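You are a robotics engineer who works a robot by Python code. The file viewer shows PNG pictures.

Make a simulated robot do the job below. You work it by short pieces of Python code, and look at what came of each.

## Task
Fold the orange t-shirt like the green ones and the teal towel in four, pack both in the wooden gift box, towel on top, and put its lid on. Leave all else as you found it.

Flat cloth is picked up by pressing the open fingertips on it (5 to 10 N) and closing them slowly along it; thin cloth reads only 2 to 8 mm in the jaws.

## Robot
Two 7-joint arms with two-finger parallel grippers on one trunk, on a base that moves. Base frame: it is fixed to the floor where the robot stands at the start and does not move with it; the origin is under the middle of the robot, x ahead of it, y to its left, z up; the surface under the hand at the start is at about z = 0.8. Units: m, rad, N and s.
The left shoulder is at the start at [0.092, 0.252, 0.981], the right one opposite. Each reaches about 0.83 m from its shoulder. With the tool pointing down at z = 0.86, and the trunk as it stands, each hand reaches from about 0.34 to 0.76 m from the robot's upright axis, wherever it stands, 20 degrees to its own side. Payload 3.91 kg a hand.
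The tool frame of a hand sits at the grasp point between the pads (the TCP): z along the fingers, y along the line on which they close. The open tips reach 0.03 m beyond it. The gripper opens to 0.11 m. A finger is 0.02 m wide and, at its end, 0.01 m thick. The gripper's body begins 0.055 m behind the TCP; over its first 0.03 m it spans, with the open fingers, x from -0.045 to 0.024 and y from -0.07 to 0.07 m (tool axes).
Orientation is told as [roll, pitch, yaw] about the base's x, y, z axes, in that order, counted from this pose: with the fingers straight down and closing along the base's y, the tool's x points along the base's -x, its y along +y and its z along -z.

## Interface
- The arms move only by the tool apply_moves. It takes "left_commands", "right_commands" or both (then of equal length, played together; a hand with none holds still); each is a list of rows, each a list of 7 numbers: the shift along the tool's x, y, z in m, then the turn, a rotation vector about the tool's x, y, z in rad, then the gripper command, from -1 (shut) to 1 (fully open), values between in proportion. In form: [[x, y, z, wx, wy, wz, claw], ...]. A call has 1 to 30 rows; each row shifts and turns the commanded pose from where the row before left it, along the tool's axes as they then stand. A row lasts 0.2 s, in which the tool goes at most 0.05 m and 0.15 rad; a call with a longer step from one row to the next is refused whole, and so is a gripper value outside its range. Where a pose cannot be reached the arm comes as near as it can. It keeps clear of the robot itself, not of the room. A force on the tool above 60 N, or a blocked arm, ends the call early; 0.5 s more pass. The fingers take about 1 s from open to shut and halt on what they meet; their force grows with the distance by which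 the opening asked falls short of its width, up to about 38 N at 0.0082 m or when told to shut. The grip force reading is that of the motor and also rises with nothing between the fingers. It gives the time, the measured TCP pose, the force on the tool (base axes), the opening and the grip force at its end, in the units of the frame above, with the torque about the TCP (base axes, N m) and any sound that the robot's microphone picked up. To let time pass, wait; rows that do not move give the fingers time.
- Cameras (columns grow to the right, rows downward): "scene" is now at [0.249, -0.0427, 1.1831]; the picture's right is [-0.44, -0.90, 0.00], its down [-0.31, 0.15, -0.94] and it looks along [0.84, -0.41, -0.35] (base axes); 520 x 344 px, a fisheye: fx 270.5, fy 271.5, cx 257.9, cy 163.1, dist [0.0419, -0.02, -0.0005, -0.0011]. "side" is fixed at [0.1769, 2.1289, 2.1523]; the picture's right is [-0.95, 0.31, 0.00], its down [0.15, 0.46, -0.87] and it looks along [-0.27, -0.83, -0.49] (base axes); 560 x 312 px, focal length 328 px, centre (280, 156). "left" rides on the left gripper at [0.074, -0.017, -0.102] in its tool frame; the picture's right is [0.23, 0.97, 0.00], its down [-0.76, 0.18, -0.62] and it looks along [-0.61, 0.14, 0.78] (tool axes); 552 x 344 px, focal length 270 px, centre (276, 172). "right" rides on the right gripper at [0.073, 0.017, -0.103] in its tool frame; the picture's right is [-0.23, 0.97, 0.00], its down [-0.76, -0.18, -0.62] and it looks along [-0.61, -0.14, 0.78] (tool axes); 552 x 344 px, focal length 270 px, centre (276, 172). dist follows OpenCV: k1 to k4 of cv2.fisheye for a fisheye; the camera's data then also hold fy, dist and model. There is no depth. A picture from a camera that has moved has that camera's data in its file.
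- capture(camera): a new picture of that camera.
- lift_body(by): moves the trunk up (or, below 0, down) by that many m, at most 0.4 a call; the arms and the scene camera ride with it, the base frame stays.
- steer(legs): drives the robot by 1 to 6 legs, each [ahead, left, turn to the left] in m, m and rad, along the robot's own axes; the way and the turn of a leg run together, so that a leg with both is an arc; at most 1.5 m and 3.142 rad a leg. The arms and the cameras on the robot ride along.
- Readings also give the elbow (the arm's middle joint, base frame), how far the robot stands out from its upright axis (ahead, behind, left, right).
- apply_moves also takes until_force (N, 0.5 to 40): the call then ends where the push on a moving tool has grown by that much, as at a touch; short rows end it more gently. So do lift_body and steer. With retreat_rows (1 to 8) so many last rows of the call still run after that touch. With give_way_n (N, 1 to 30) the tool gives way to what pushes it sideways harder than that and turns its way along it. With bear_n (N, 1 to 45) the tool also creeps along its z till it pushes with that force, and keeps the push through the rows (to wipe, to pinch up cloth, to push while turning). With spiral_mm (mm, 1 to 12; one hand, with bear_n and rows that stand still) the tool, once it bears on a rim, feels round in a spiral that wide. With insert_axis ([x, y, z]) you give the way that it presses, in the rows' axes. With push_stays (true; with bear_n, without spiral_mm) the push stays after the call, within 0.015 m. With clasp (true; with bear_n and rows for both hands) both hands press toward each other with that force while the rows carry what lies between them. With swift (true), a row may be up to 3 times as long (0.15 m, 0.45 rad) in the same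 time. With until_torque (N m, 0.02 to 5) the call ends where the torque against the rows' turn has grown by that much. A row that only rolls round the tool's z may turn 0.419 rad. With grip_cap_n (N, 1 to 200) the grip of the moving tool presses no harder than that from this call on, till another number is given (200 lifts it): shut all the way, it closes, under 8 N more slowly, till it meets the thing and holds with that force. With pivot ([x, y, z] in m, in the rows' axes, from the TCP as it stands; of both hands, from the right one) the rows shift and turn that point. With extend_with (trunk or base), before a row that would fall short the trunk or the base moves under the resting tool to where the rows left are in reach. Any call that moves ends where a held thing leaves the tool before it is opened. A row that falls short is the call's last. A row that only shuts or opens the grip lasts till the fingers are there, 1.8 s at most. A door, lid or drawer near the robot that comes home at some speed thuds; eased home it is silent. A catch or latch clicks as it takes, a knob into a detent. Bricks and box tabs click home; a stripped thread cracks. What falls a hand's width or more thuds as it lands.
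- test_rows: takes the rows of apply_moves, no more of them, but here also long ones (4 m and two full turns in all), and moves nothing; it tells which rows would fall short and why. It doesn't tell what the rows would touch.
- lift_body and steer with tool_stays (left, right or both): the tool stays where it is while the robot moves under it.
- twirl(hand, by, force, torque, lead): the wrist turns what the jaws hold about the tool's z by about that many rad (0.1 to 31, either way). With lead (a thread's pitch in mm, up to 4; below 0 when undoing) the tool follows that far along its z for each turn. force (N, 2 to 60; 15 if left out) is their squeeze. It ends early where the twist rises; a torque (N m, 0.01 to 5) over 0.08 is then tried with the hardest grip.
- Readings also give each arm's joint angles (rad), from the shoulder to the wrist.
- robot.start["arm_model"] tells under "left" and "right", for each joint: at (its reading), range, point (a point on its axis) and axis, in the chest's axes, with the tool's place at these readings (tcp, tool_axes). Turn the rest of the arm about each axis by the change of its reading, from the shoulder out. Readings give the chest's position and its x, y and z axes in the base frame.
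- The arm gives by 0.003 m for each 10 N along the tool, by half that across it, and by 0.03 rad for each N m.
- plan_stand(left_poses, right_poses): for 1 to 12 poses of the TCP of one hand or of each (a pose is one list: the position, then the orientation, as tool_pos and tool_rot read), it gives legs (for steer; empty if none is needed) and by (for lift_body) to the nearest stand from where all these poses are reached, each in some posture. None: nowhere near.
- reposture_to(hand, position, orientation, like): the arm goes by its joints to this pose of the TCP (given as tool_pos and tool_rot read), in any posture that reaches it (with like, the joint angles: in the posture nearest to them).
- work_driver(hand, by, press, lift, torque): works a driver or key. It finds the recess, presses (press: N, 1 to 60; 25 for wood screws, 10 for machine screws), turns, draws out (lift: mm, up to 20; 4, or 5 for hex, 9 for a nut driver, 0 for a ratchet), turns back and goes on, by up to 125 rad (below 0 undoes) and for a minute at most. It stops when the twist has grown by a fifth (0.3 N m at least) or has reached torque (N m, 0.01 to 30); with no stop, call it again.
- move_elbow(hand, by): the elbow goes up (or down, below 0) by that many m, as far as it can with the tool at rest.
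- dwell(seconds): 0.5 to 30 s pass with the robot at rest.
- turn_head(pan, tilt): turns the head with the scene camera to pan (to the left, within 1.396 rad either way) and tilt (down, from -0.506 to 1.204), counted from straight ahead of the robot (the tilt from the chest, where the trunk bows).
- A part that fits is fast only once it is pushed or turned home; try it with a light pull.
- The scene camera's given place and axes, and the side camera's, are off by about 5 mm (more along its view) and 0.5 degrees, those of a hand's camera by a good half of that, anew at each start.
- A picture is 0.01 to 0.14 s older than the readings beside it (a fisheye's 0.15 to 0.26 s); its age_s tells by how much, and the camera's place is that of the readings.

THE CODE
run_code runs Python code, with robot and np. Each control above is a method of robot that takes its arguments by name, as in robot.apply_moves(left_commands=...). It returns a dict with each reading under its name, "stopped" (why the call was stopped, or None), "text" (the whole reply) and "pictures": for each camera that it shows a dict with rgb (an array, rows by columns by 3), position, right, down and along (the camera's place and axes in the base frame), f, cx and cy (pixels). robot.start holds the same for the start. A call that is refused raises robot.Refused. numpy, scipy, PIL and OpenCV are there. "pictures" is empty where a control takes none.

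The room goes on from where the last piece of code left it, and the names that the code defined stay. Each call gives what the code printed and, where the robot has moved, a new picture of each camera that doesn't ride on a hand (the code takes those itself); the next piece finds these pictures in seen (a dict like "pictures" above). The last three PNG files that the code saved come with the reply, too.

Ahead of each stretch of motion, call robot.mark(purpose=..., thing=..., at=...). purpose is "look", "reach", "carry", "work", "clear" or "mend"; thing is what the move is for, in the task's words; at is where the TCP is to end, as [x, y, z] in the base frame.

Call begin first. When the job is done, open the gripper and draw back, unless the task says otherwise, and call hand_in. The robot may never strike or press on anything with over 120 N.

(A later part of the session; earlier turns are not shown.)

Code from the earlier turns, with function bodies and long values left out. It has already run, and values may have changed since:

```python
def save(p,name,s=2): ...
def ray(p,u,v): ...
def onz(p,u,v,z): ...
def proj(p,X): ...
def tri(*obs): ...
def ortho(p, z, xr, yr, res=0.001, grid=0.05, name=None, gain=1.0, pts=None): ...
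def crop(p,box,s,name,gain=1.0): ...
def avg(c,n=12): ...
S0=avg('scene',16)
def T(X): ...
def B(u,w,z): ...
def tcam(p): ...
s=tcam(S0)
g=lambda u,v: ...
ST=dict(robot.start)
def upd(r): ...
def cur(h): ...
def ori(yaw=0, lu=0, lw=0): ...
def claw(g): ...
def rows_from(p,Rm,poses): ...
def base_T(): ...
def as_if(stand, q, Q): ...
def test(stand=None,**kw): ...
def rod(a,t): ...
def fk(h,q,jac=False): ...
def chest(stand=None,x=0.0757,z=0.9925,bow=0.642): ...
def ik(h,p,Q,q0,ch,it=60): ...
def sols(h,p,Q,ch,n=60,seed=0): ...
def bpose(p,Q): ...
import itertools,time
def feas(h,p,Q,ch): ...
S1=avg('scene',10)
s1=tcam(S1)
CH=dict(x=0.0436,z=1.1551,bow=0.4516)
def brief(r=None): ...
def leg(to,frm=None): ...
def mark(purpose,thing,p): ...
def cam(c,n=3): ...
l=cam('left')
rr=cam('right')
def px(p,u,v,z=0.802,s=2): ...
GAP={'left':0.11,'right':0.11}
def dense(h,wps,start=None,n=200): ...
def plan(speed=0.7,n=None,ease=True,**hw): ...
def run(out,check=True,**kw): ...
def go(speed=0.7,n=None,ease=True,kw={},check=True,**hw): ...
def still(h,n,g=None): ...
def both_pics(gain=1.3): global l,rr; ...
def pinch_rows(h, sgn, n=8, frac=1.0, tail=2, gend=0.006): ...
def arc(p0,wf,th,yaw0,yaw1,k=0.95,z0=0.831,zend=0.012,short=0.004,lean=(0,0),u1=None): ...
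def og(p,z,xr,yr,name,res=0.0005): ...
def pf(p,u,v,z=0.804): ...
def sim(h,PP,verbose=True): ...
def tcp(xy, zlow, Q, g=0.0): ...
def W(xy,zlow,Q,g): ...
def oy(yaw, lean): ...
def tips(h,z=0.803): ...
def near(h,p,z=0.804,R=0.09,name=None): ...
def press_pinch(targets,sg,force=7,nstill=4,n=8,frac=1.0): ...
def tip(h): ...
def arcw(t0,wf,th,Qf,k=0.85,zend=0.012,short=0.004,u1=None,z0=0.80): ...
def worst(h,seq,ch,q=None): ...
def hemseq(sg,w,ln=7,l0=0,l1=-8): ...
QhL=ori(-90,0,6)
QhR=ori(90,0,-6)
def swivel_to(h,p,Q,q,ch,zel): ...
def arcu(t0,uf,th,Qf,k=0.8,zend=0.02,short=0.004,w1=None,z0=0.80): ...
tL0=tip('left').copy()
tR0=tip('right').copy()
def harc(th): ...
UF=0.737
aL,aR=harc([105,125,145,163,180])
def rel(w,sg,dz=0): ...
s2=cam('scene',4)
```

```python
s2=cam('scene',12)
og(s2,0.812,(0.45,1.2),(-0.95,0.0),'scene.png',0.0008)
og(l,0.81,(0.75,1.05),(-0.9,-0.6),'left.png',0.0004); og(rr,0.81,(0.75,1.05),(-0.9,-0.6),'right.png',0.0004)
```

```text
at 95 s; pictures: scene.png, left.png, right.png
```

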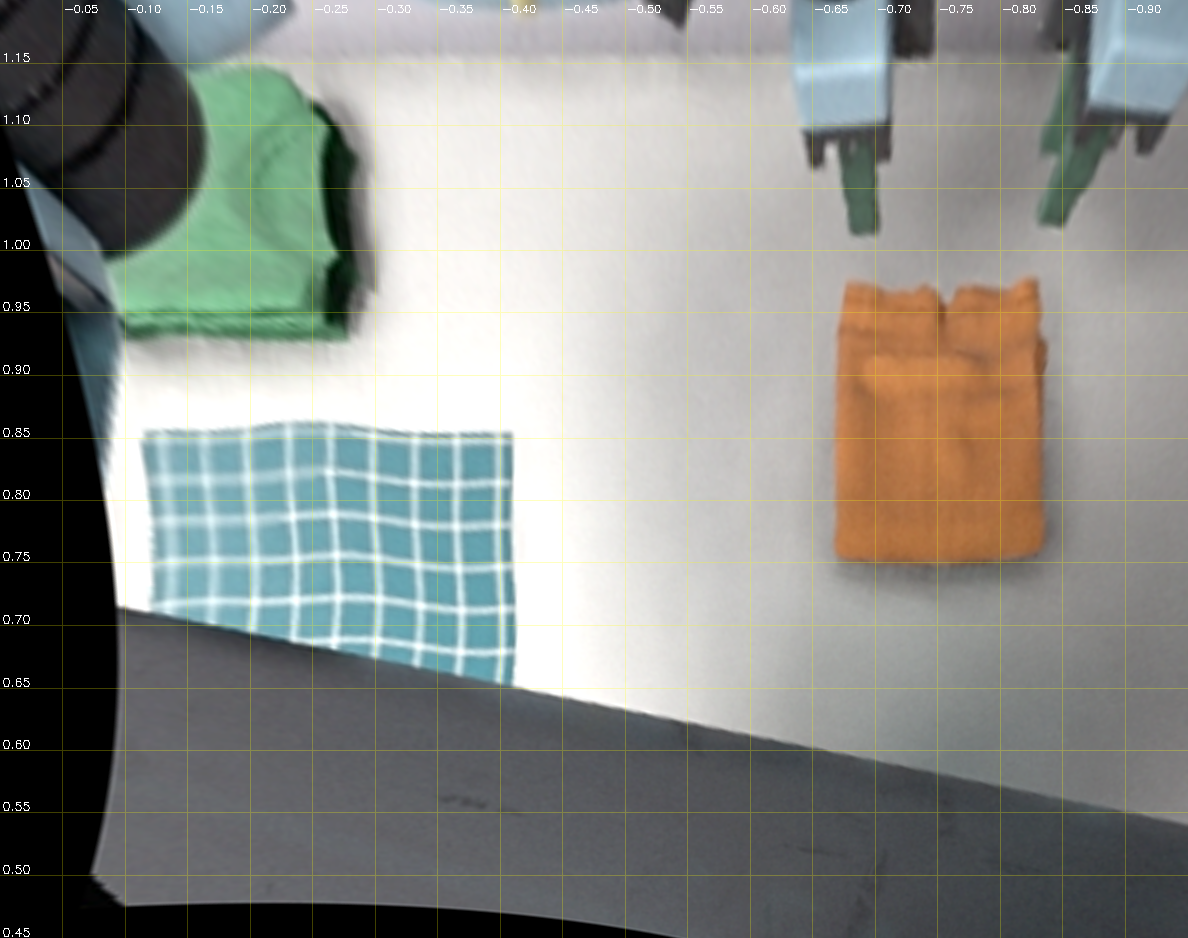

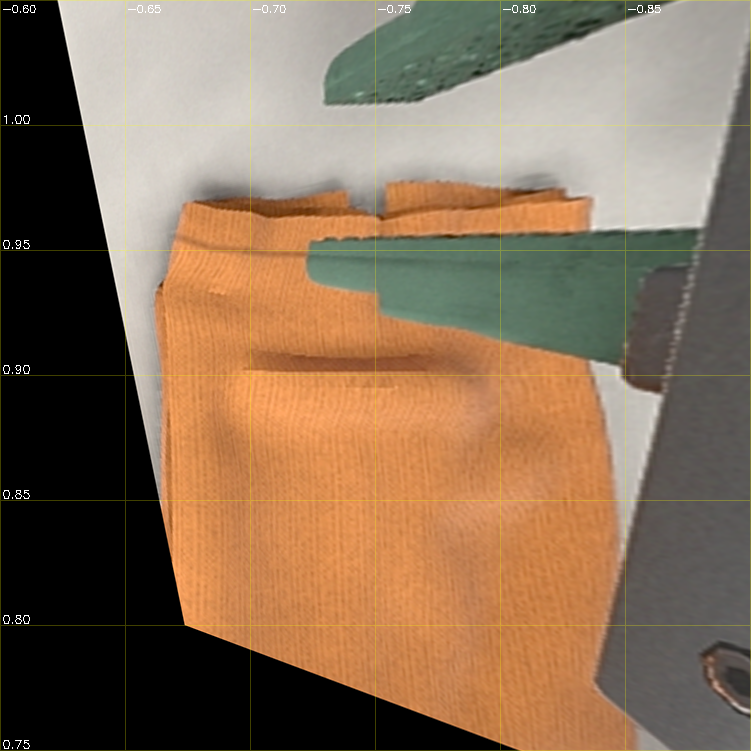

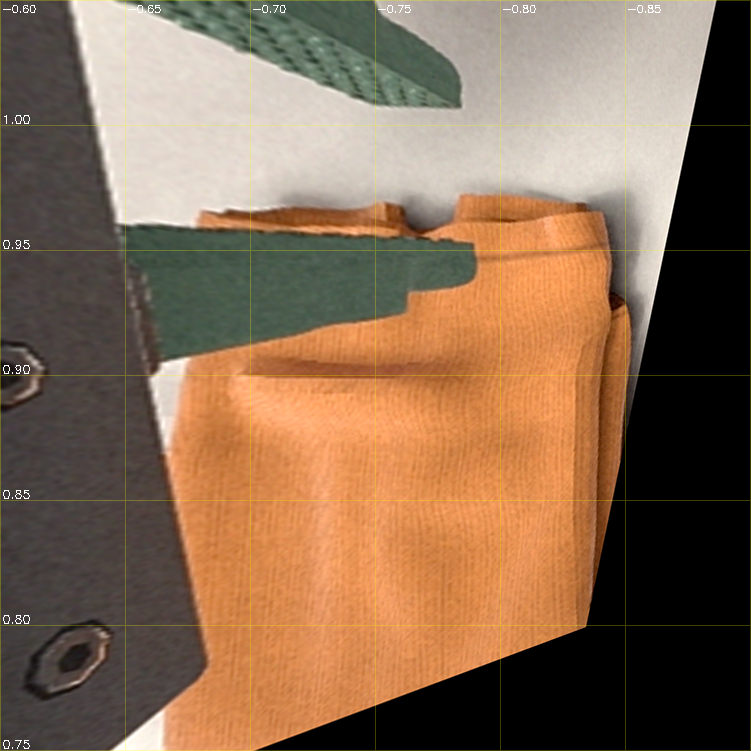

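```python
tL=[W((0.838,-0.125),0.8,ori(-45),0),W((0.83,-0.25),0.9,ori(0),0),W((0.83,-0.365),0.81,ori(45),0),W((0.875,-0.415),0.805,ori(45),0),
    W((0.53,-0.272),0.8,ori(-90,0,8),0),W((0.68,-0.272),0.92,ori(-90,0,8),0),W((0.885,-0.272),0.81,ori(-90,0,8),0)]
tR=[W((0.522,-0.12),0.8,ori(45),0),W((0.535,-0.25),0.9,ori(0),0),W((0.53,-0.36),0.81,ori(-45),0),W((0.485,-0.41),0.805,ori(-45),0),
    W((0.53,-0.378),0.8,ori(90,0,-8),0),W((0.68,-0.378),0.92,ori(90,0,-8),0),W((0.885,-0.378),0.81,ori(90,0,-8),0)]
res=[]
for st in itertools.product([0.18,0.21,0.24,0.27],[-0.1,-0.15,-0.2,-0.25,-0.3],[0,-0.15,-0.3,-0.45]):
    ch=chest(st,**CH); a=worst('left',tL,ch); b=worst('right',tR,ch); c=np.vstack([a,b])
    m=min(c[:,4].min()+0.4,2.513-c[:,5].max(),(c[:,5].min()-0.19)/3,3.0-np.abs(c[:,6]).max())
    res.append((c[:,0].max(),m,c[:,4].min(),c[:,5].min(),c[:,5].max(),np.abs(c[:,6]).max(),st))
for r in sorted(res,key=lambda r:r[0]*20-r[1])[:8]: print(np.array(r[:6]),r[6:])
```

```text
[ 0.01  -0.001 -0.351  0.188  2.482  2.278] ((0.27, -0.2, -0.3),)
[ 0.011 -0.001 -0.371  0.187  2.435  2.281] ((0.27, -0.25, -0.3),)
[ 0.015  0.029 -0.371  0.295  2.483  2.503] ((0.27, -0.25, -0.15),)
[ 0.02   0.029 -0.371  0.588  2.461  2.523] ((0.27, -0.3, -0.15),)
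[ 0.019 -0.001 -0.371  0.187  2.386  2.411] ((0.24, -0.3, -0.15),)
[ 0.024  0.029 -0.371  0.428  2.483  2.749] ((0.27, -0.3, 0),)
[ 0.033 -0.042 -0.371  0.065  2.382  2.193] ((0.24, -0.25, -0.3),)
[ 0.033 -0.042 -0.371  0.065  2.377  2.119] ((0.27, -0.15, -0.45),)
at 95 s; pictures: none, as the robot has not moved
```

```python
tL[2]=W((0.83,-0.365),0.81,ori(45,0,5),0); tL[3]=W((0.875,-0.415),0.805,ori(45,-12,18),0)
res=[]
for st in itertools.product([0.21,0.24,0.27,0.3],[-0.15,-0.2,-0.25,-0.3],[0,-0.1,-0.2,-0.3,-0.4]):
    ch=chest(st,**CH); a=worst('left',tL,ch); b=worst('right',tR,ch); c=np.vstack([a,b])
    m=min(c[:,4].min()+0.4,2.513-c[:,5].max(),(c[:,5].min()-0.19)/3,3.0-np.abs(c[:,6]).max())
    res.append((c[:,0].max(),m,c[:,4].min(),c[:,5].min(),c[:,5].max(),np.abs(c[:,6]).max(),st))
res.sort(key=lambda r:r[0]*20-r[1])
for r in res[:6]: print(np.array(r[:6]),r[6:])
for r in res[:3]:
    st=r[6]; print(st,test(st,left=[((0.85,-0.15,0.92),ori(-60))]+tL[:4],right=[((0.65,-0.3,0.92),ori(60))]+tR[:4])['text'])
```

```text
[ 0.001 -0.001 -0.294  0.188  2.482  2.278] ((0.27, -0.2, -0.3),)
[ 0.003  0.03  -0.315  0.652  2.483  2.669] ((0.24, -0.3, 0),)
[ 0.003  0.029 -0.371  0.409  2.483  2.249] ((0.3, -0.2, -0.4),)
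[ 0.004  0.03  -0.142  0.328  2.483  2.148] ((0.27, -0.15, -0.3),)
[ 0.004  0.03  -0.26   0.622  2.483  2.467] ((0.24, -0.25, -0.1),)
[ 0.004 -0.001 -0.2    0.187  2.469  2.277] ((0.24, -0.2, -0.2),)
(0.27, -0.2, -0.3) every row is in reach
(0.24, -0.3, 0) every row is in reach
(0.3, -0.2, -0.4) right hand would fall short: row 2 (row 2: the arm would meet the robot's body; short by 0.024 m and 0.035 rad; another posture of the arm reaches the last pose; with extend_with the robot looks for a place from which the rows are in reach)
at 95 s; pictures: scene, side
```

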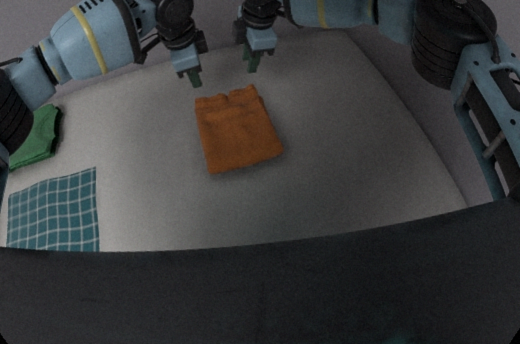

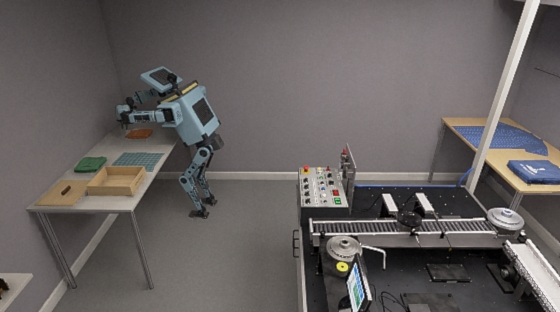

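```python
stand=(0.235,-0.27,-0.08)
mark('reach','teal towel',(0.84,-0.125,0.84))
r=upd(robot.steer(legs=[leg(stand)])); brief(r)
both_pics(); s2=cam('scene',8); og(s2,0.802,(0.45,1.2),(-0.6,0.4),'scene.png',0.0008)
```

```text
left [ 0.878 -0.231  0.919] z [ 0.187 -0.078 -0.979] y [0.976 0.129 0.176] gap 0.0289 F [ 0.066 -0.506  0.   ] elb [0.648 0.022 1.125] q [ 1.955  0.311 -1.592  1.211  1.408 -1.344 -0.447]
right [ 0.895 -0.37   0.919] z [ 0.157  0.123 -0.98 ] y [-0.979 -0.111 -0.171] gap 0.0289 F [ 0.03   0.222 -0.2  ] elb [ 0.609 -0.556  1.161] q [ 2.096  0.094 -1.916  0.88   1.85  -1.159 -1.033]
base [ 0.241 -0.268 -0.085] t 98.8
at 99 s; pictures: scene, side, left.png, right.png, scene.png
```

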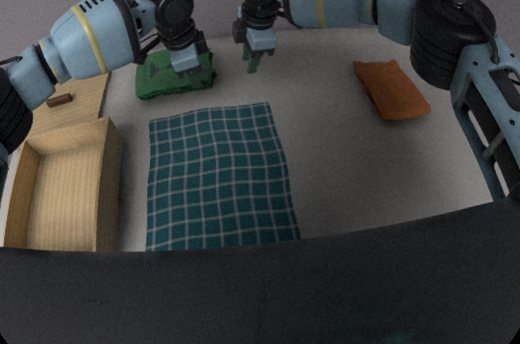

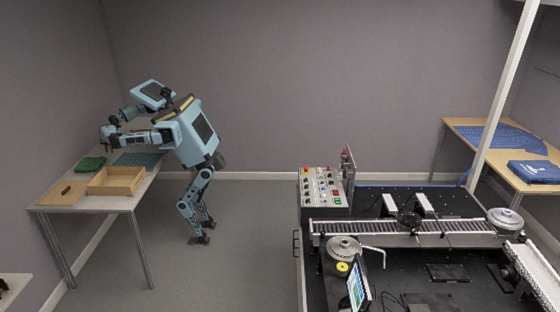

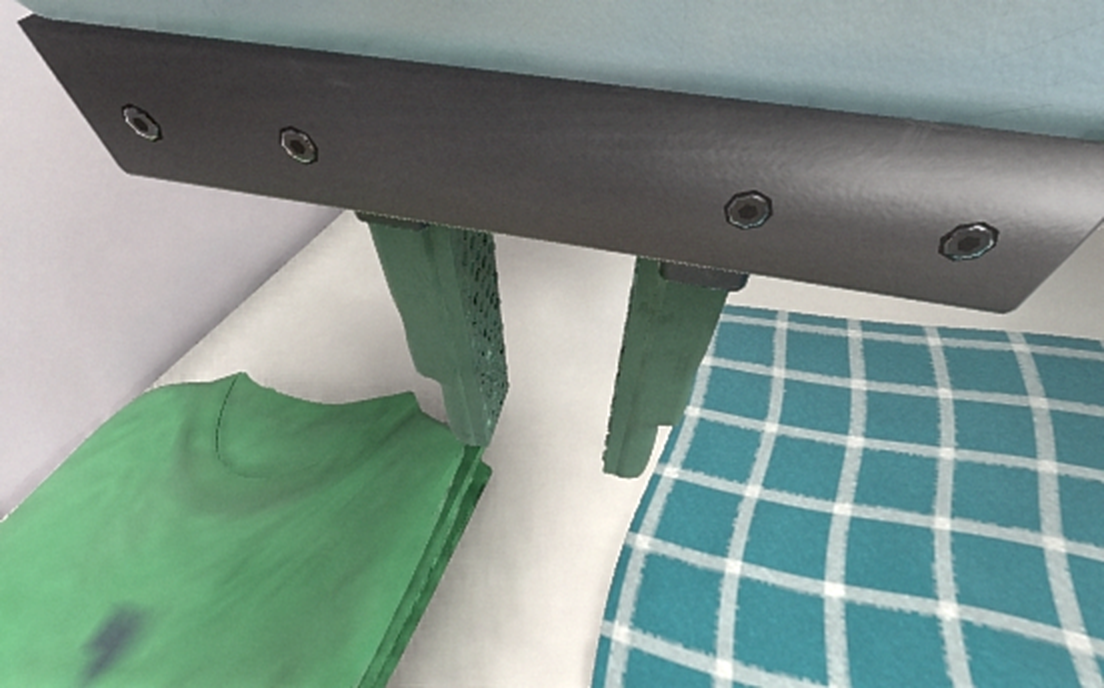

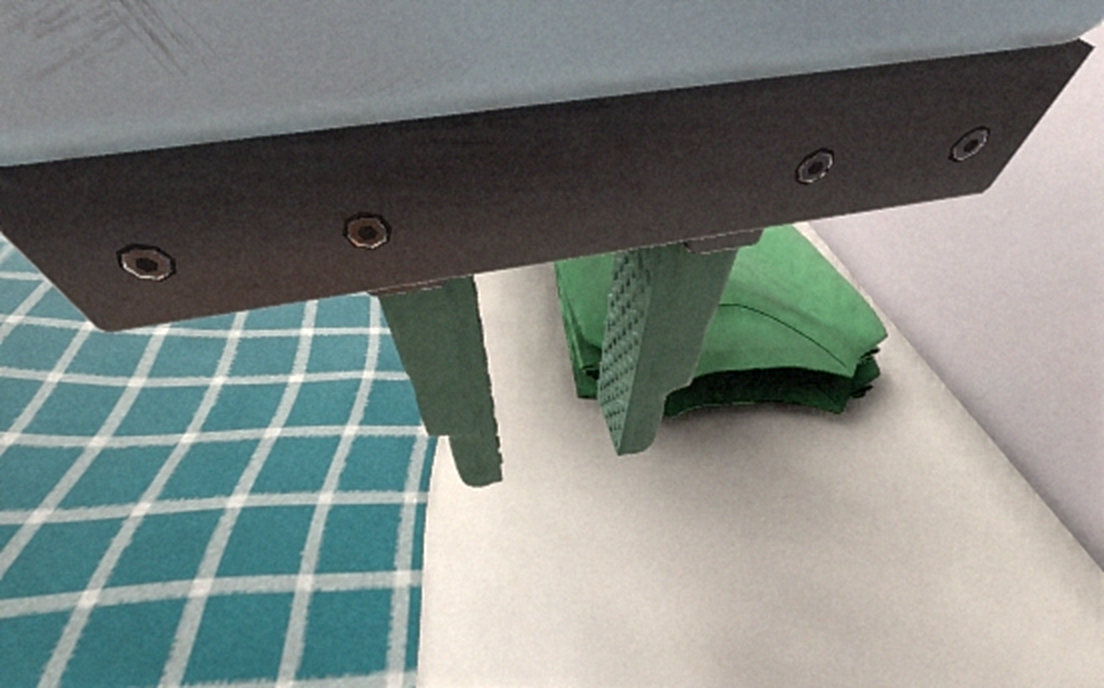

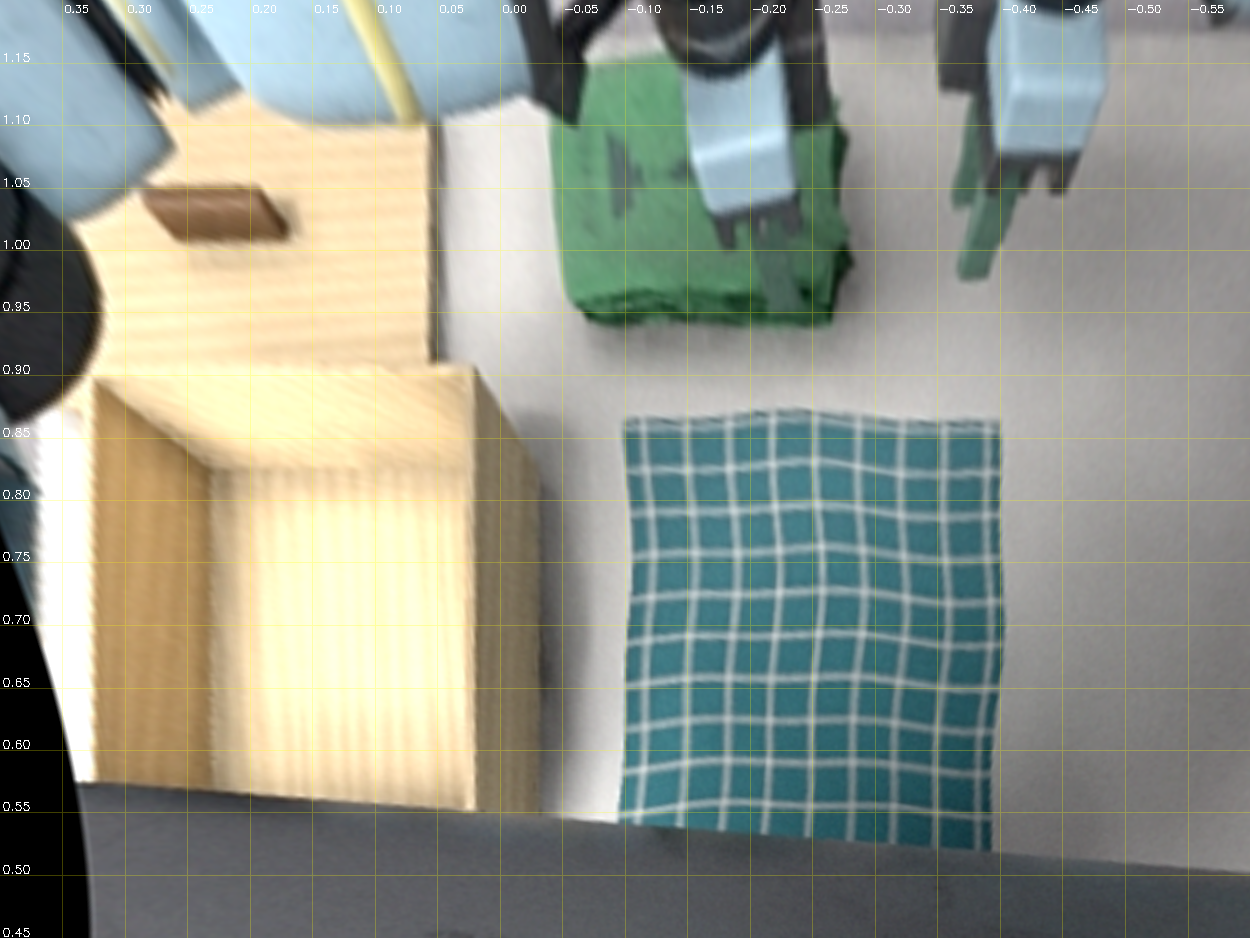

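```python
crop(S0,(100,165,300,335),6,'left.png',1.2); crop(S1,(120,205,280,344),7,'right.png',1.2); crop(s2,(0,70,140,260),6,'scene.png',1.6)
```

```text
at 99 s; pictures: left.png, right.png, scene.png
```

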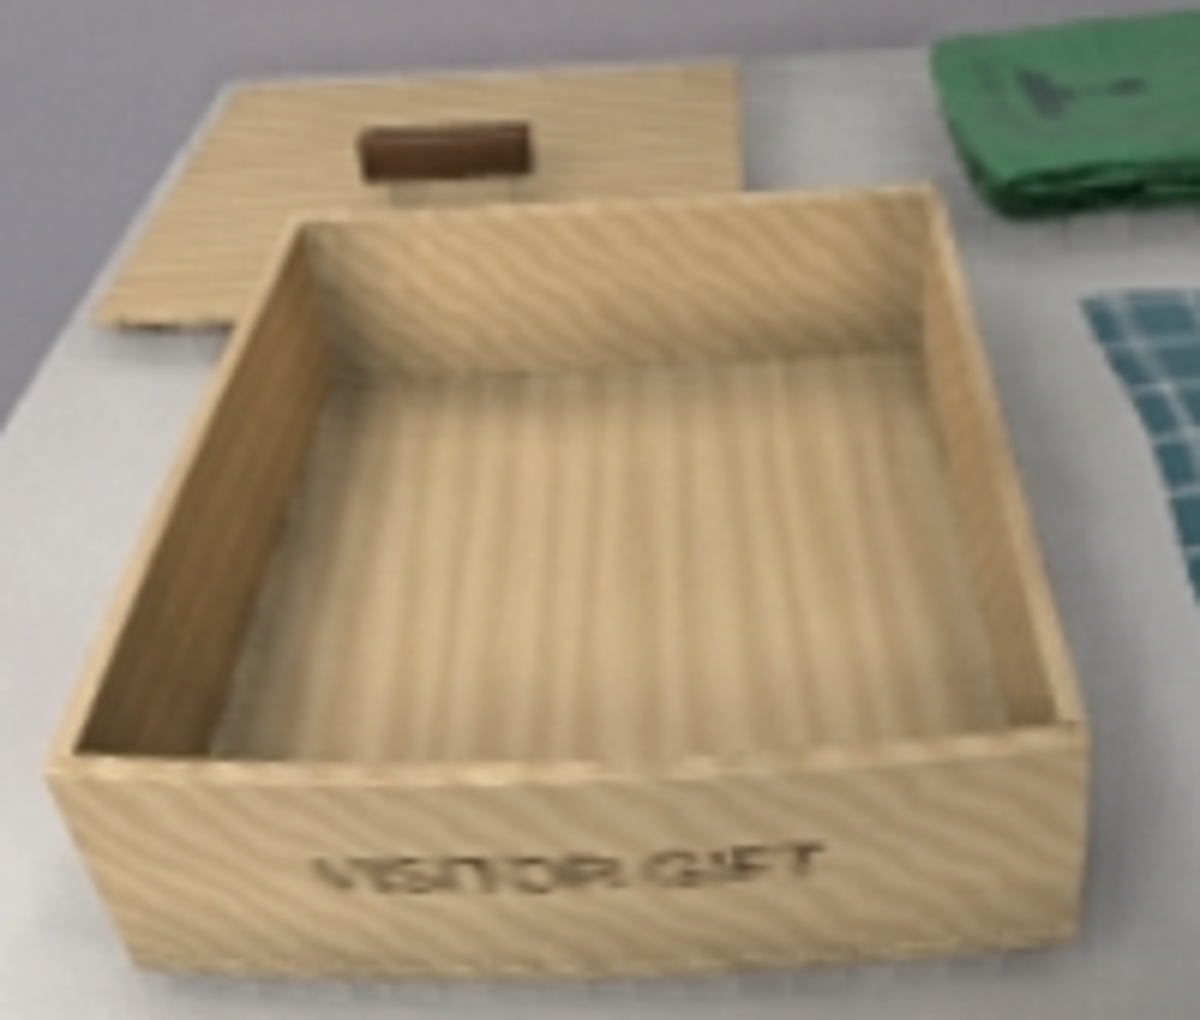

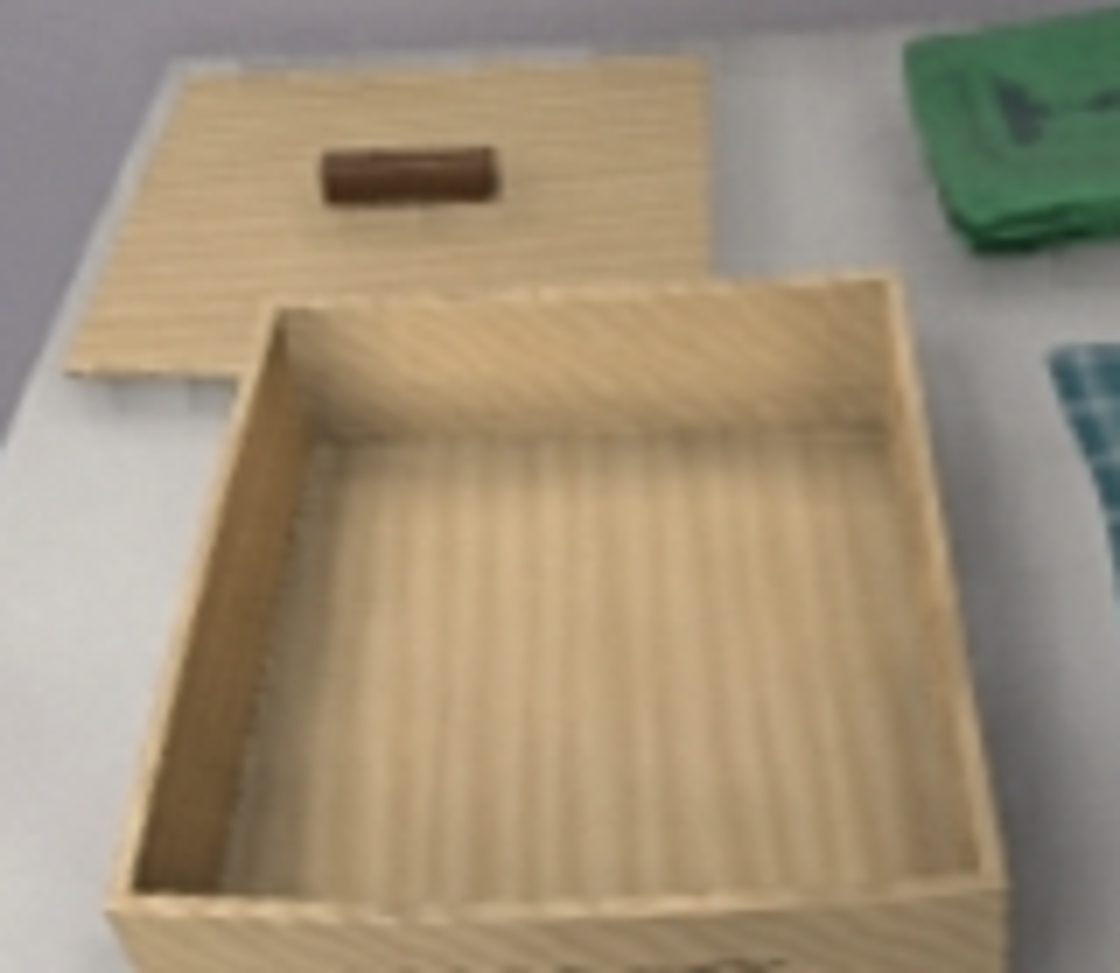

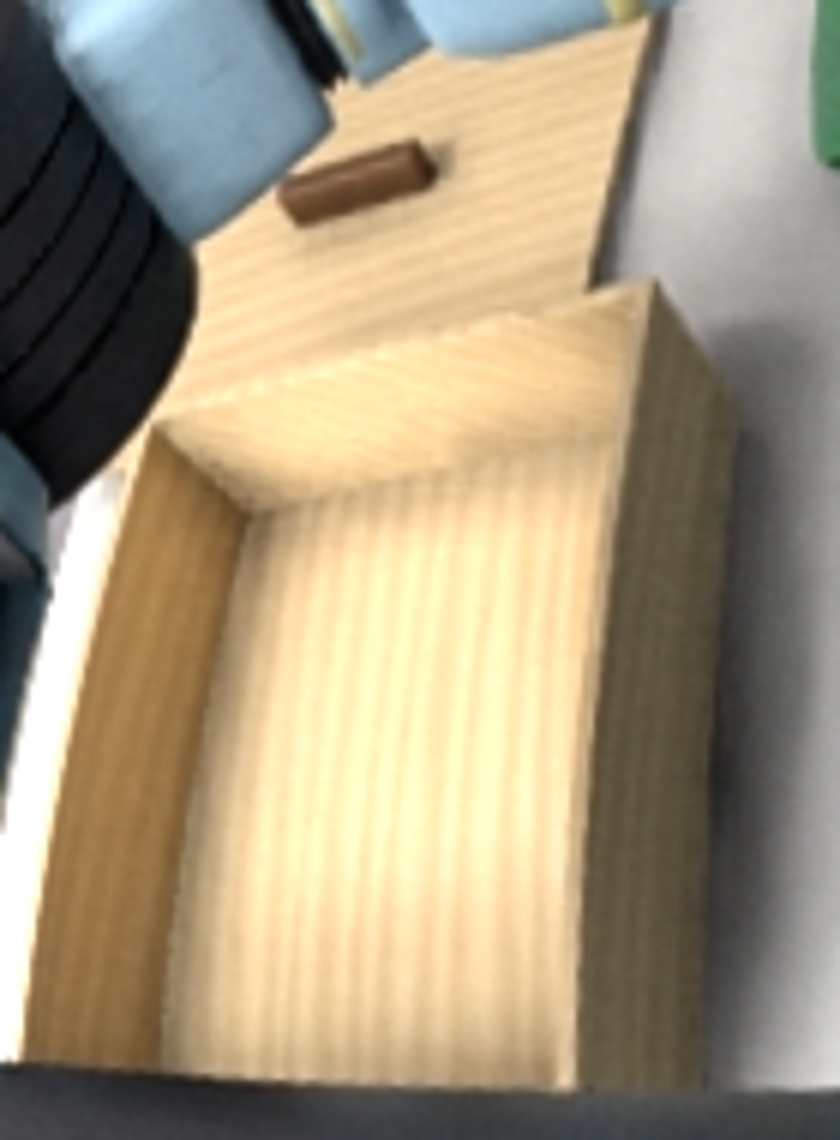

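```python
a=lambda u,v:(s,100+u/6-.5,165+v/6-.5); b=lambda u,v:(s1,120+u/7-.5,205+v/7-.5); c=lambda u,v:(s2,u/6-.5,70+v/6-.5)
print('far right',tri(a(935,183),b(900,270),c(656,279)))
print('far left inner',tri(a(304,224),b(276,310),c(152,428)))
print('near left',tri(a(48,770),b(108,905)),'near right',tri(a(1090,735),b(1007,885)))
print('bottom',onz(*a(135,968),.8),onz(*a(1078,940),.8),onz(*c(740,410),.8))
print('handle R top',tri(a(530,124),b(497,148),c(417,139)),'L top',tri(a(360,130),b(322,152),c(277,183)),'R bottom',tri(a(531,173),b(497,198),c(432,186)),'L bottom',tri(a(364,182),b(326,204),c(298,226)))
print('lid FL',tri(a(95,322),b(66,372)),'BR',tri(a(738,62),b(708,57)),'BL',tri(a(238,86),b(190,74)))
for z in(0.885,0.89):
    print(z,[onz(*q,z)[:2] for q in(a(48,770),a(1090,735),a(935,183),a(293,215))],[onz(*q,z)[:2] for q in(b(108,905),b(1007,885),b(900,270),b(268,300))])
```

```text
far right (array([ 0.826, -0.031,  0.886]), [0.0018, 0.0003, 0.0015])
far left inner (array([0.816, 0.224, 0.886]), [0.0012, 0.0012, 0.0019])
near left (array([0.526, 0.23 , 0.885]), [0.0002, 0.0002]) near right (array([ 0.52 , -0.03 ,  0.893]), [0.0004, 0.0004])
bottom [0.528 0.234 0.8  ] [ 0.528 -0.032  0.8  ] [ 0.826 -0.03   0.8  ]
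handle R top (array([1.001, 0.155, 0.842]), [0.0012, 0.0007, 0.001]) L top (array([0.998, 0.243, 0.844]), [0.0007, 0.0009, 0.0013]) R bottom (array([0.991, 0.156, 0.819]), [0.0011, 0.0001, 0.0012]) L bottom (array([0.992, 0.244, 0.818]), [0.0005, 0.0004, 0.0009])
lid FL (array([0.861, 0.347, 0.816]), [0.0, 0.0]) BR (array([1.105, 0.049, 0.828]), [0.0005, 0.0005]) BL (array([1.119, 0.347, 0.821]), [0.001, 0.001])
0.885 [array([0.526, 0.23 ]), array([ 0.528, -0.031]), array([ 0.831, -0.03 ]), array([0.828, 0.231])] [array([0.526, 0.23 ]), array([ 0.526, -0.031]), array([ 0.827, -0.031]), array([0.825, 0.23 ])]
0.89 [array([0.521, 0.227]), array([ 0.523, -0.03 ]), array([ 0.821, -0.029]), array([0.819, 0.228])] [array([0.523, 0.228]), array([ 0.522, -0.03 ]), array([ 0.82, -0.03]), array([0.818, 0.228])]
at 99 s; pictures: none, as the robot has not moved
```

```python
cF=np.array([0.864,-0.098]); cN=np.array([0.499,-0.090])
gF=cF+0.0245*np.array([-1,-1]); gN=cN+0.0245*np.array([1,-1])
mark('reach','teal towel, left corners',(*gF,0.84))
r=go(speed=0.75,left=[((0.855,-0.16,0.915),ori(-60,-3,2),0.035),((*gF,0.89),ori(-47),0.04),W(gF,0.835,ori(-45),0.04)],
 right=[((0.70,-0.30,0.92),ori(70,-3,-2),0.035),((0.55,-0.15,0.895),ori(48),0.04),W(gN,0.835,ori(45),0.04)])
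both_pics(); near('left',l,0.802,0.1); near('right',rr,0.802,0.1)
```

```text
left [ 0.839 -0.123  0.865] z [ 0.     0.003 -1.   ] y [0.71  0.705 0.002] gap 0.0408 F [-0.155 -0.475  0.   ] elb [0.627 0.096 1.101] q [ 1.868  0.536 -1.604  1.342  1.464 -1.435  0.11 ]
right [ 0.524 -0.114  0.865] z [ 0.001 -0.005 -1.   ] y [-0.707  0.707 -0.004] gap 0.0381 F [0.093 0.348 0.1  ] elb [ 0.574 -0.417  1.041] q [ 1.67  -0.318 -1.613  1.599  1.241 -1.653  1.042]
base [ 0.241 -0.267 -0.085] t 103.7
   left joints allow a turn about the tool's z of [2.967, -2.793]
   right joints allow a turn about the tool's z of [1.571, 0.0]
at 104 s; pictures: scene, side, left.png, right.png
```

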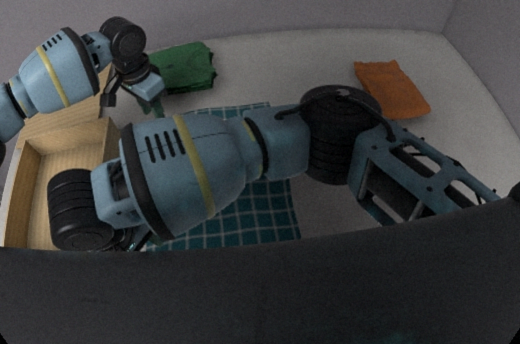

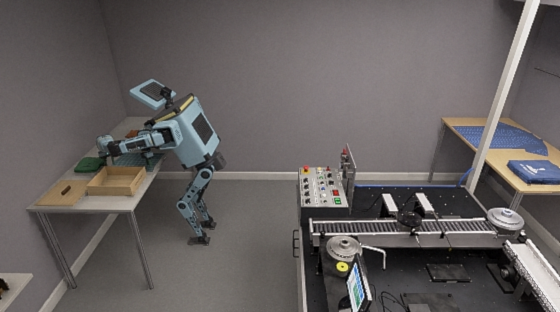

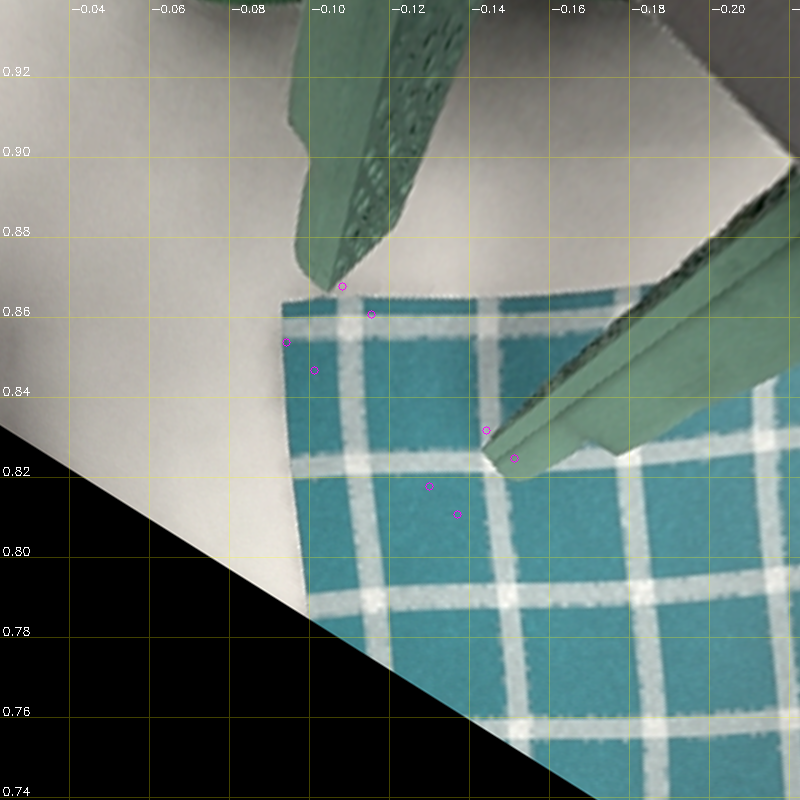

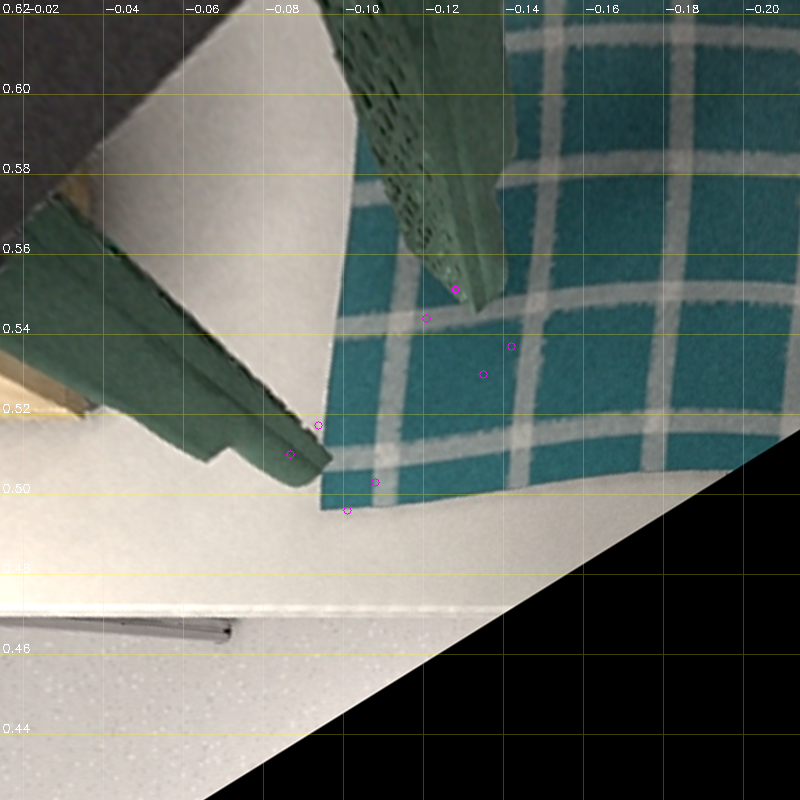

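```python
gF=np.array([0.8395,-0.118]); gN=np.array([0.5235,-0.1165])
r=go(n=4,left=[W(gF,0.808,ori(-45),0.04)],right=[W(gN,0.807,ori(45),0.04)])
mark('work','teal towel, left corners',(*gF,0.83))
r=press_pinch({'left':(tcp(gF,0.805,ori(-45)),ori(-45)),'right':(tcp(gN,0.804,ori(45)),ori(45))},{'left':-1,'right':-1})
both_pics()
```

```text
left [ 0.839 -0.117  0.838] z [-0.001 -0.001 -1.   ] y [ 0.706  0.708 -0.002] gap 0.0408 F [ 0.383 -0.504  0.1  ] elb [0.624 0.096 1.086] q [ 1.82   0.538 -1.609  1.318  1.44  -1.391  0.094]
right [ 0.523 -0.116  0.838] z [ 0.004  0.004 -1.   ] y [-0.708  0.706  0.   ] gap 0.0381 F [0.095 0.032 0.   ] elb [ 0.57  -0.422  1.027] q [ 1.628 -0.304 -1.66   1.588  1.194 -1.606  1.03 ]
base [ 0.241 -0.267 -0.085] t 105.0
   left joints allow a turn about the tool's z of [2.967, -2.967]
   right joints allow a turn about the tool's z of [2.094, -0.873]
press {'left': np.float64(8.003449575439303), 'right': np.float64(8.211702505941236)} {'left': array([ 0.84, -0.12,  0.83]), 'right': array([ 0.523, -0.117,  0.828])}
left [ 0.828 -0.131  0.83 ] z [ 0.003 -0.003 -1.   ] y [ 0.706  0.708 -0.   ] gap 0.0024 F [-0.066  0.506  7.1  ] elb [0.624 0.093 1.08 ] q [ 1.799  0.527 -1.607  1.353  1.415 -1.384  0.143]
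right [ 0.535 -0.129  0.828] z [-0.008  0.002 -1.   ] y [-0.707  0.707  0.007] gap 0.0 F [-0.542  0.661  7.3  ] elb [ 0.573 -0.436  1.022] q [ 1.618 -0.26  -1.662  1.585  1.19  -1.588  0.991]
base [ 0.241 -0.267 -0.085] t 108.9
   left_mean force [0.0, 0.37, 7.07]
   right_mean force [-0.25, 0.68, 7.41]
   left joints allow a turn about the tool's z of [3.142, -2.793]
   right joints allow a turn about the tool's z of [2.269, -2.967]
at 109 s; pictures: scene, side, left.png, right.png
```

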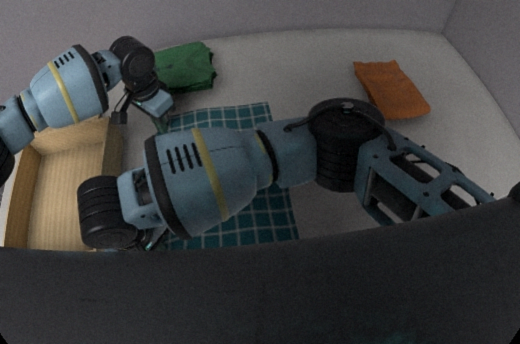

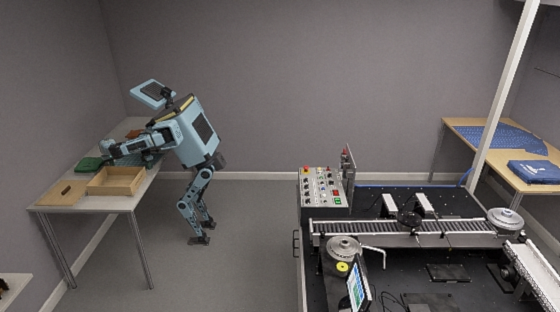

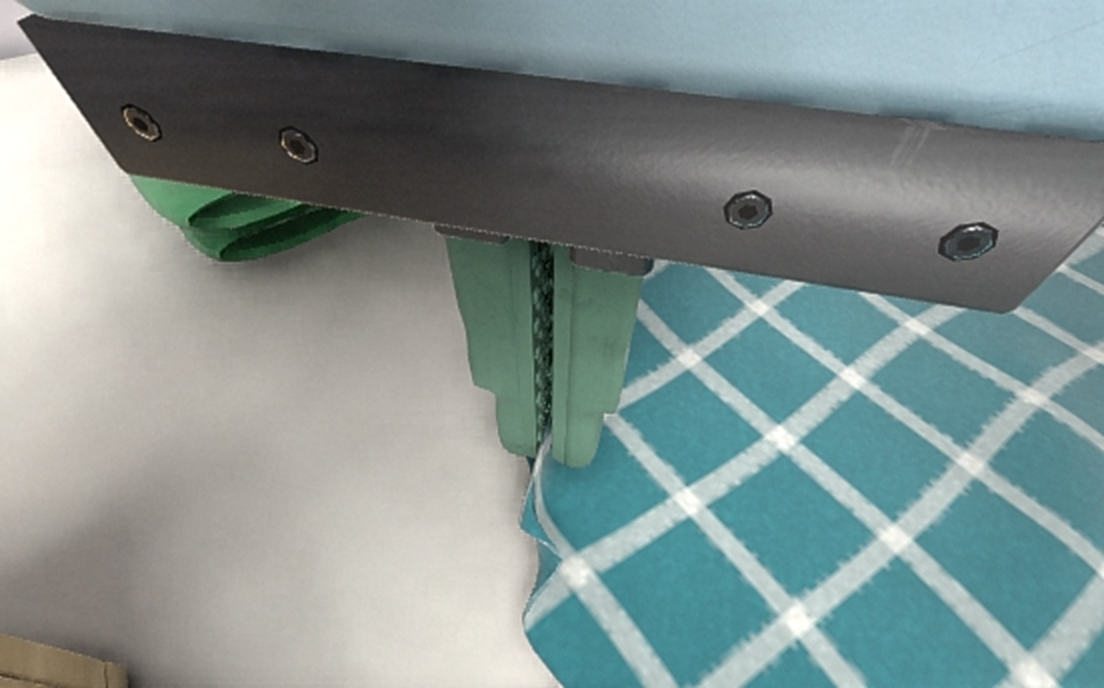

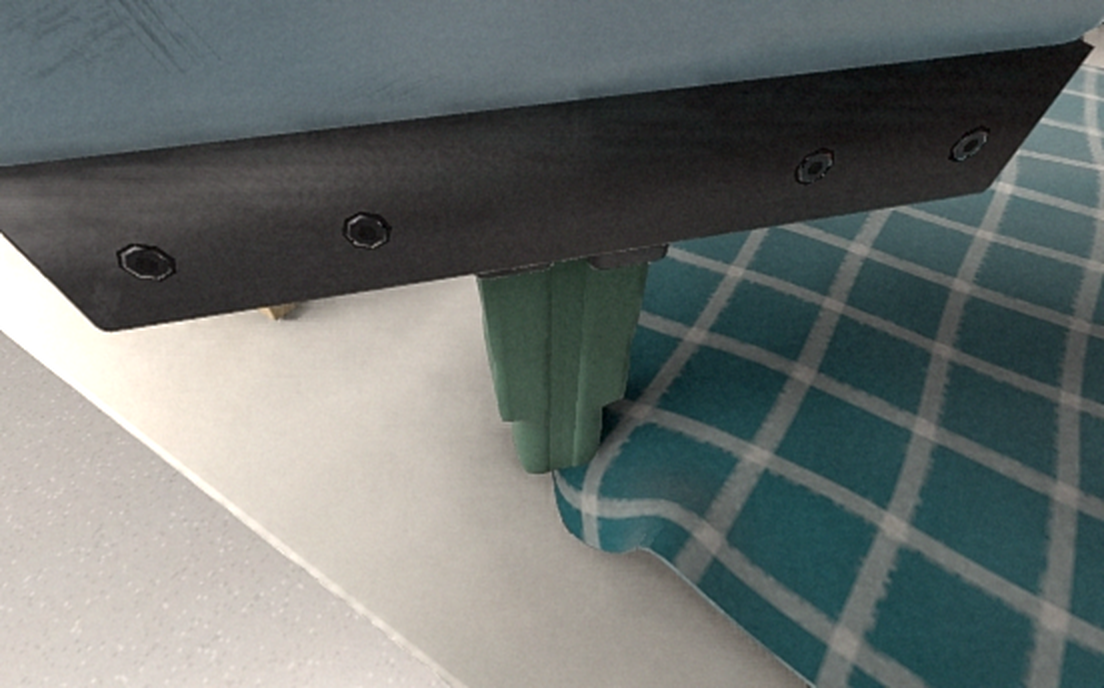

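```python
def load(h):
    p,Q=cur(h); F=Q.T@T(ST.get(h+'_mean force',ST[h+'_wrist_force'])); F=Q.T@T(ST[h+'_wrist_force']); M=Q.T@T(ST[h+'_moment'])
    Mt=M-np.cross([0,0,0.03],F); return F,M,Mt
print(load('left'),load('right'))
mark('mend','teal towel, near left corner',(*gN,0.83))
rows=[[0,0.0022,0,0,0,0,claw(0.005*i)] for i in range(1,9)]+[[0,0,0,0,0,0,claw(0.04)]]*2
r=upd(robot.apply_moves(right_commands=rows,bear_n=6)); GAP['right']=0.04; brief(r)
print(load('left'),load('right'))
both_pics()
```

```text
(array([ 0.376,  0.311, -7.102]), array([-0.04 ,  0.081,  0.   ]), array([-0.031,  0.069,  0.   ])) (array([-0.055,  0.901, -7.294]), array([0.   , 0.022, 0.   ]), array([0.027, 0.024, 0.   ]))
left [ 0.828 -0.131  0.83 ] z [ 0.005 -0.001 -1.   ] y [0.707 0.707 0.003] gap 0.0024 F [0.218 0.602 5.2  ] elb [0.624 0.094 1.08 ] q [ 1.801  0.529 -1.609  1.36   1.412 -1.384  0.148]
right [ 0.523 -0.117  0.828] z [-0.002  0.005 -1.   ] y [-0.705  0.709  0.005] gap 0.0394 F [ 2.377 -0.776  6.8  ] elb [ 0.567 -0.423  1.02 ] q [ 1.606 -0.298 -1.669  1.573  1.178 -1.595  1.021]
base [ 0.241 -0.267 -0.085] t 111.1
   left_mean force [0.49, 0.49, 5.31]
   right_mean force [1.51, -1.41, 5.89]
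   right joints allow a turn about the tool's z of [2.094, -1.047]
(array([ 0.251,  0.595, -5.199]), array([-0.049,  0.076, -0.01 ]), array([-0.031,  0.069, -0.01 ])) (array([-1.153, -2.191, -6.809]), array([-0.009, -0.004,  0.01 ]), array([-0.075,  0.03 ,  0.01 ]))
at 111 s; pictures: scene, side, left.png, right.png
```

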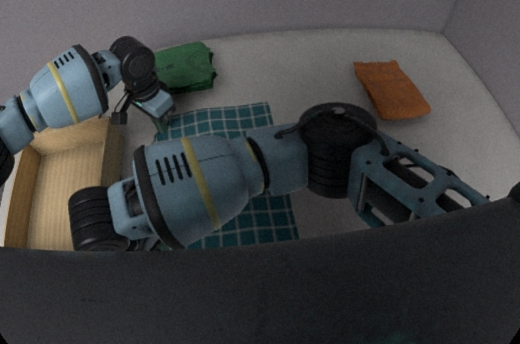

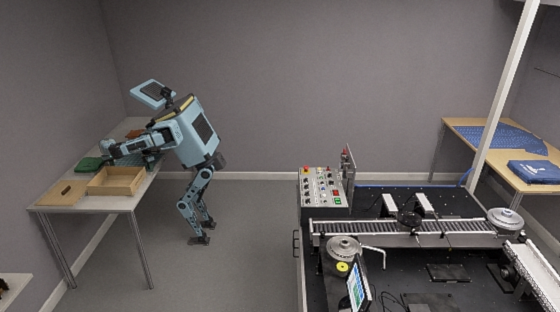

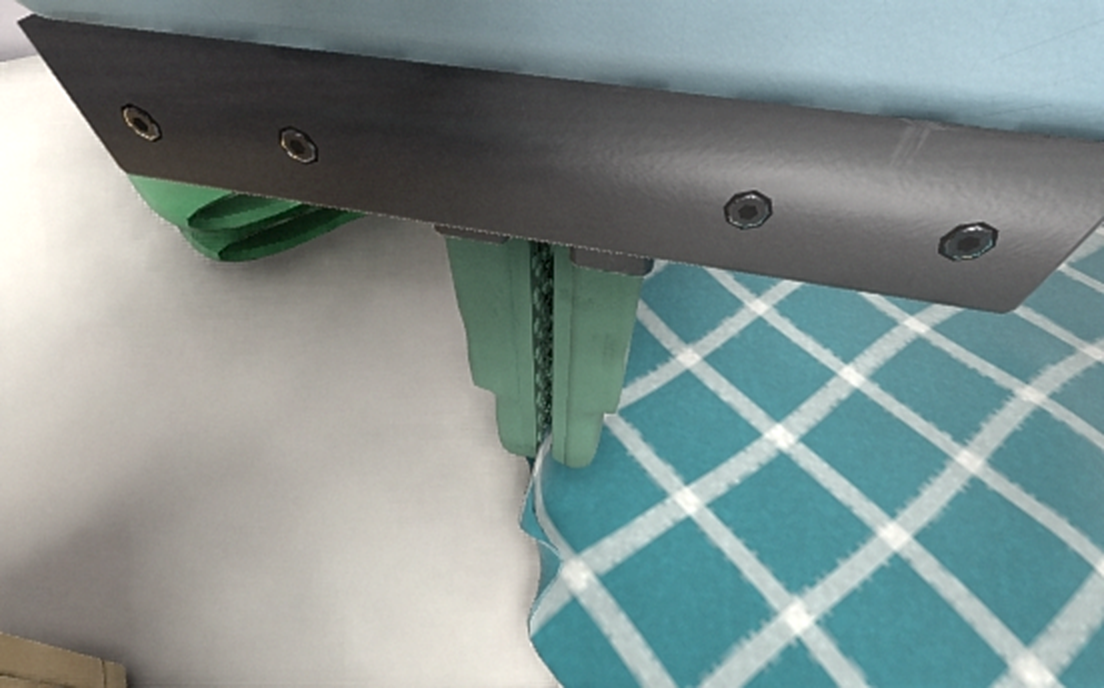

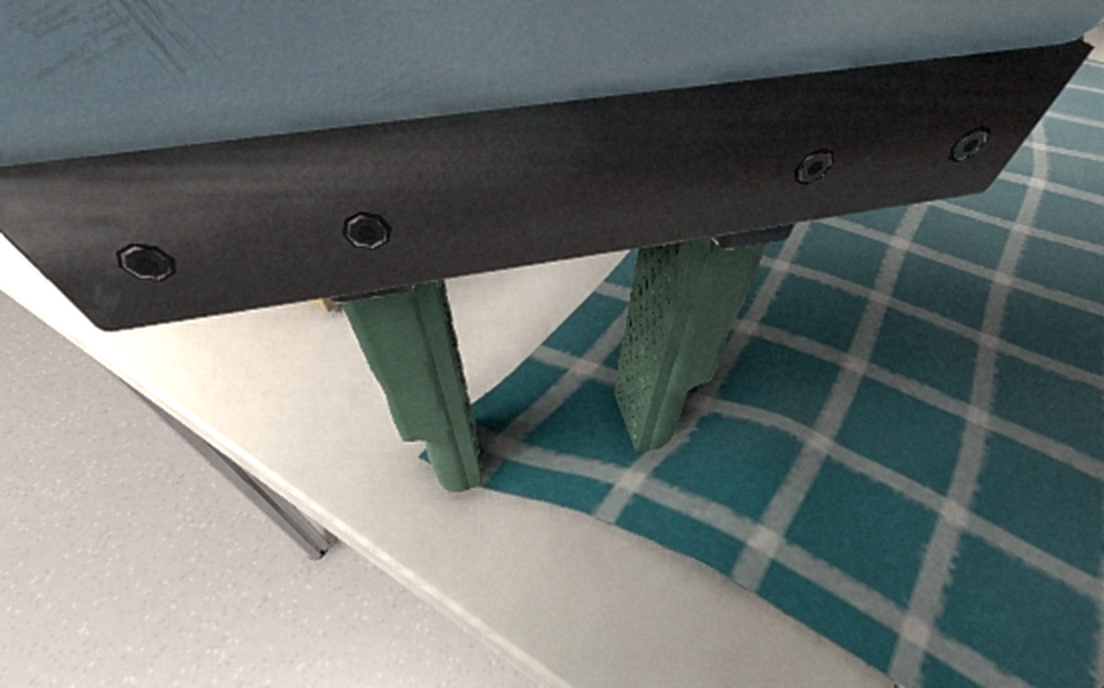

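```python
g5=claw(0.05)
rows=[[0,0,-0.006,0,0,0,claw(0.04)],[0,-0.004,0,-0.012,0,0,g5],[0,0,0,0,0,0,g5],[0,0,0.003,0,0,0,g5]]
r=upd(robot.apply_moves(right_commands=rows)); GAP['right']=0.05
r=upd(robot.apply_moves(right_commands=still('right',5),bear_n=9)); brief(r); print(load('right'))
```

```text
left [ 0.828 -0.131  0.83 ] z [ 0.006 -0.001 -1.   ] y [0.707 0.707 0.003] gap 0.0024 F [0.945 0.638 5.3  ] elb [0.624 0.094 1.08 ] q [ 1.801  0.529 -1.609  1.36   1.41  -1.382  0.148]
right [ 0.526 -0.119  0.828] z [-0.01   0.007 -1.   ] y [-0.705  0.709  0.012] gap 0.0497 F [ 0.163 -0.79   8.7  ] elb [ 0.569 -0.426  1.019] q [ 1.602 -0.288 -1.663  1.576  1.18  -1.593  1.009]
base [ 0.241 -0.267 -0.085] t 113.6
   left_mean force [0.99, 0.16, 4.95]
   right_mean force [0.03, -0.63, 8.17]
   right joints allow a turn about the tool's z of [2.094, -1.745]
(array([ 0.459, -0.57 , -8.707]), array([ 0.224, -0.002,  0.01 ]), array([ 0.206, -0.016,  0.01 ]))
at 114 s; pictures: scene, side
```

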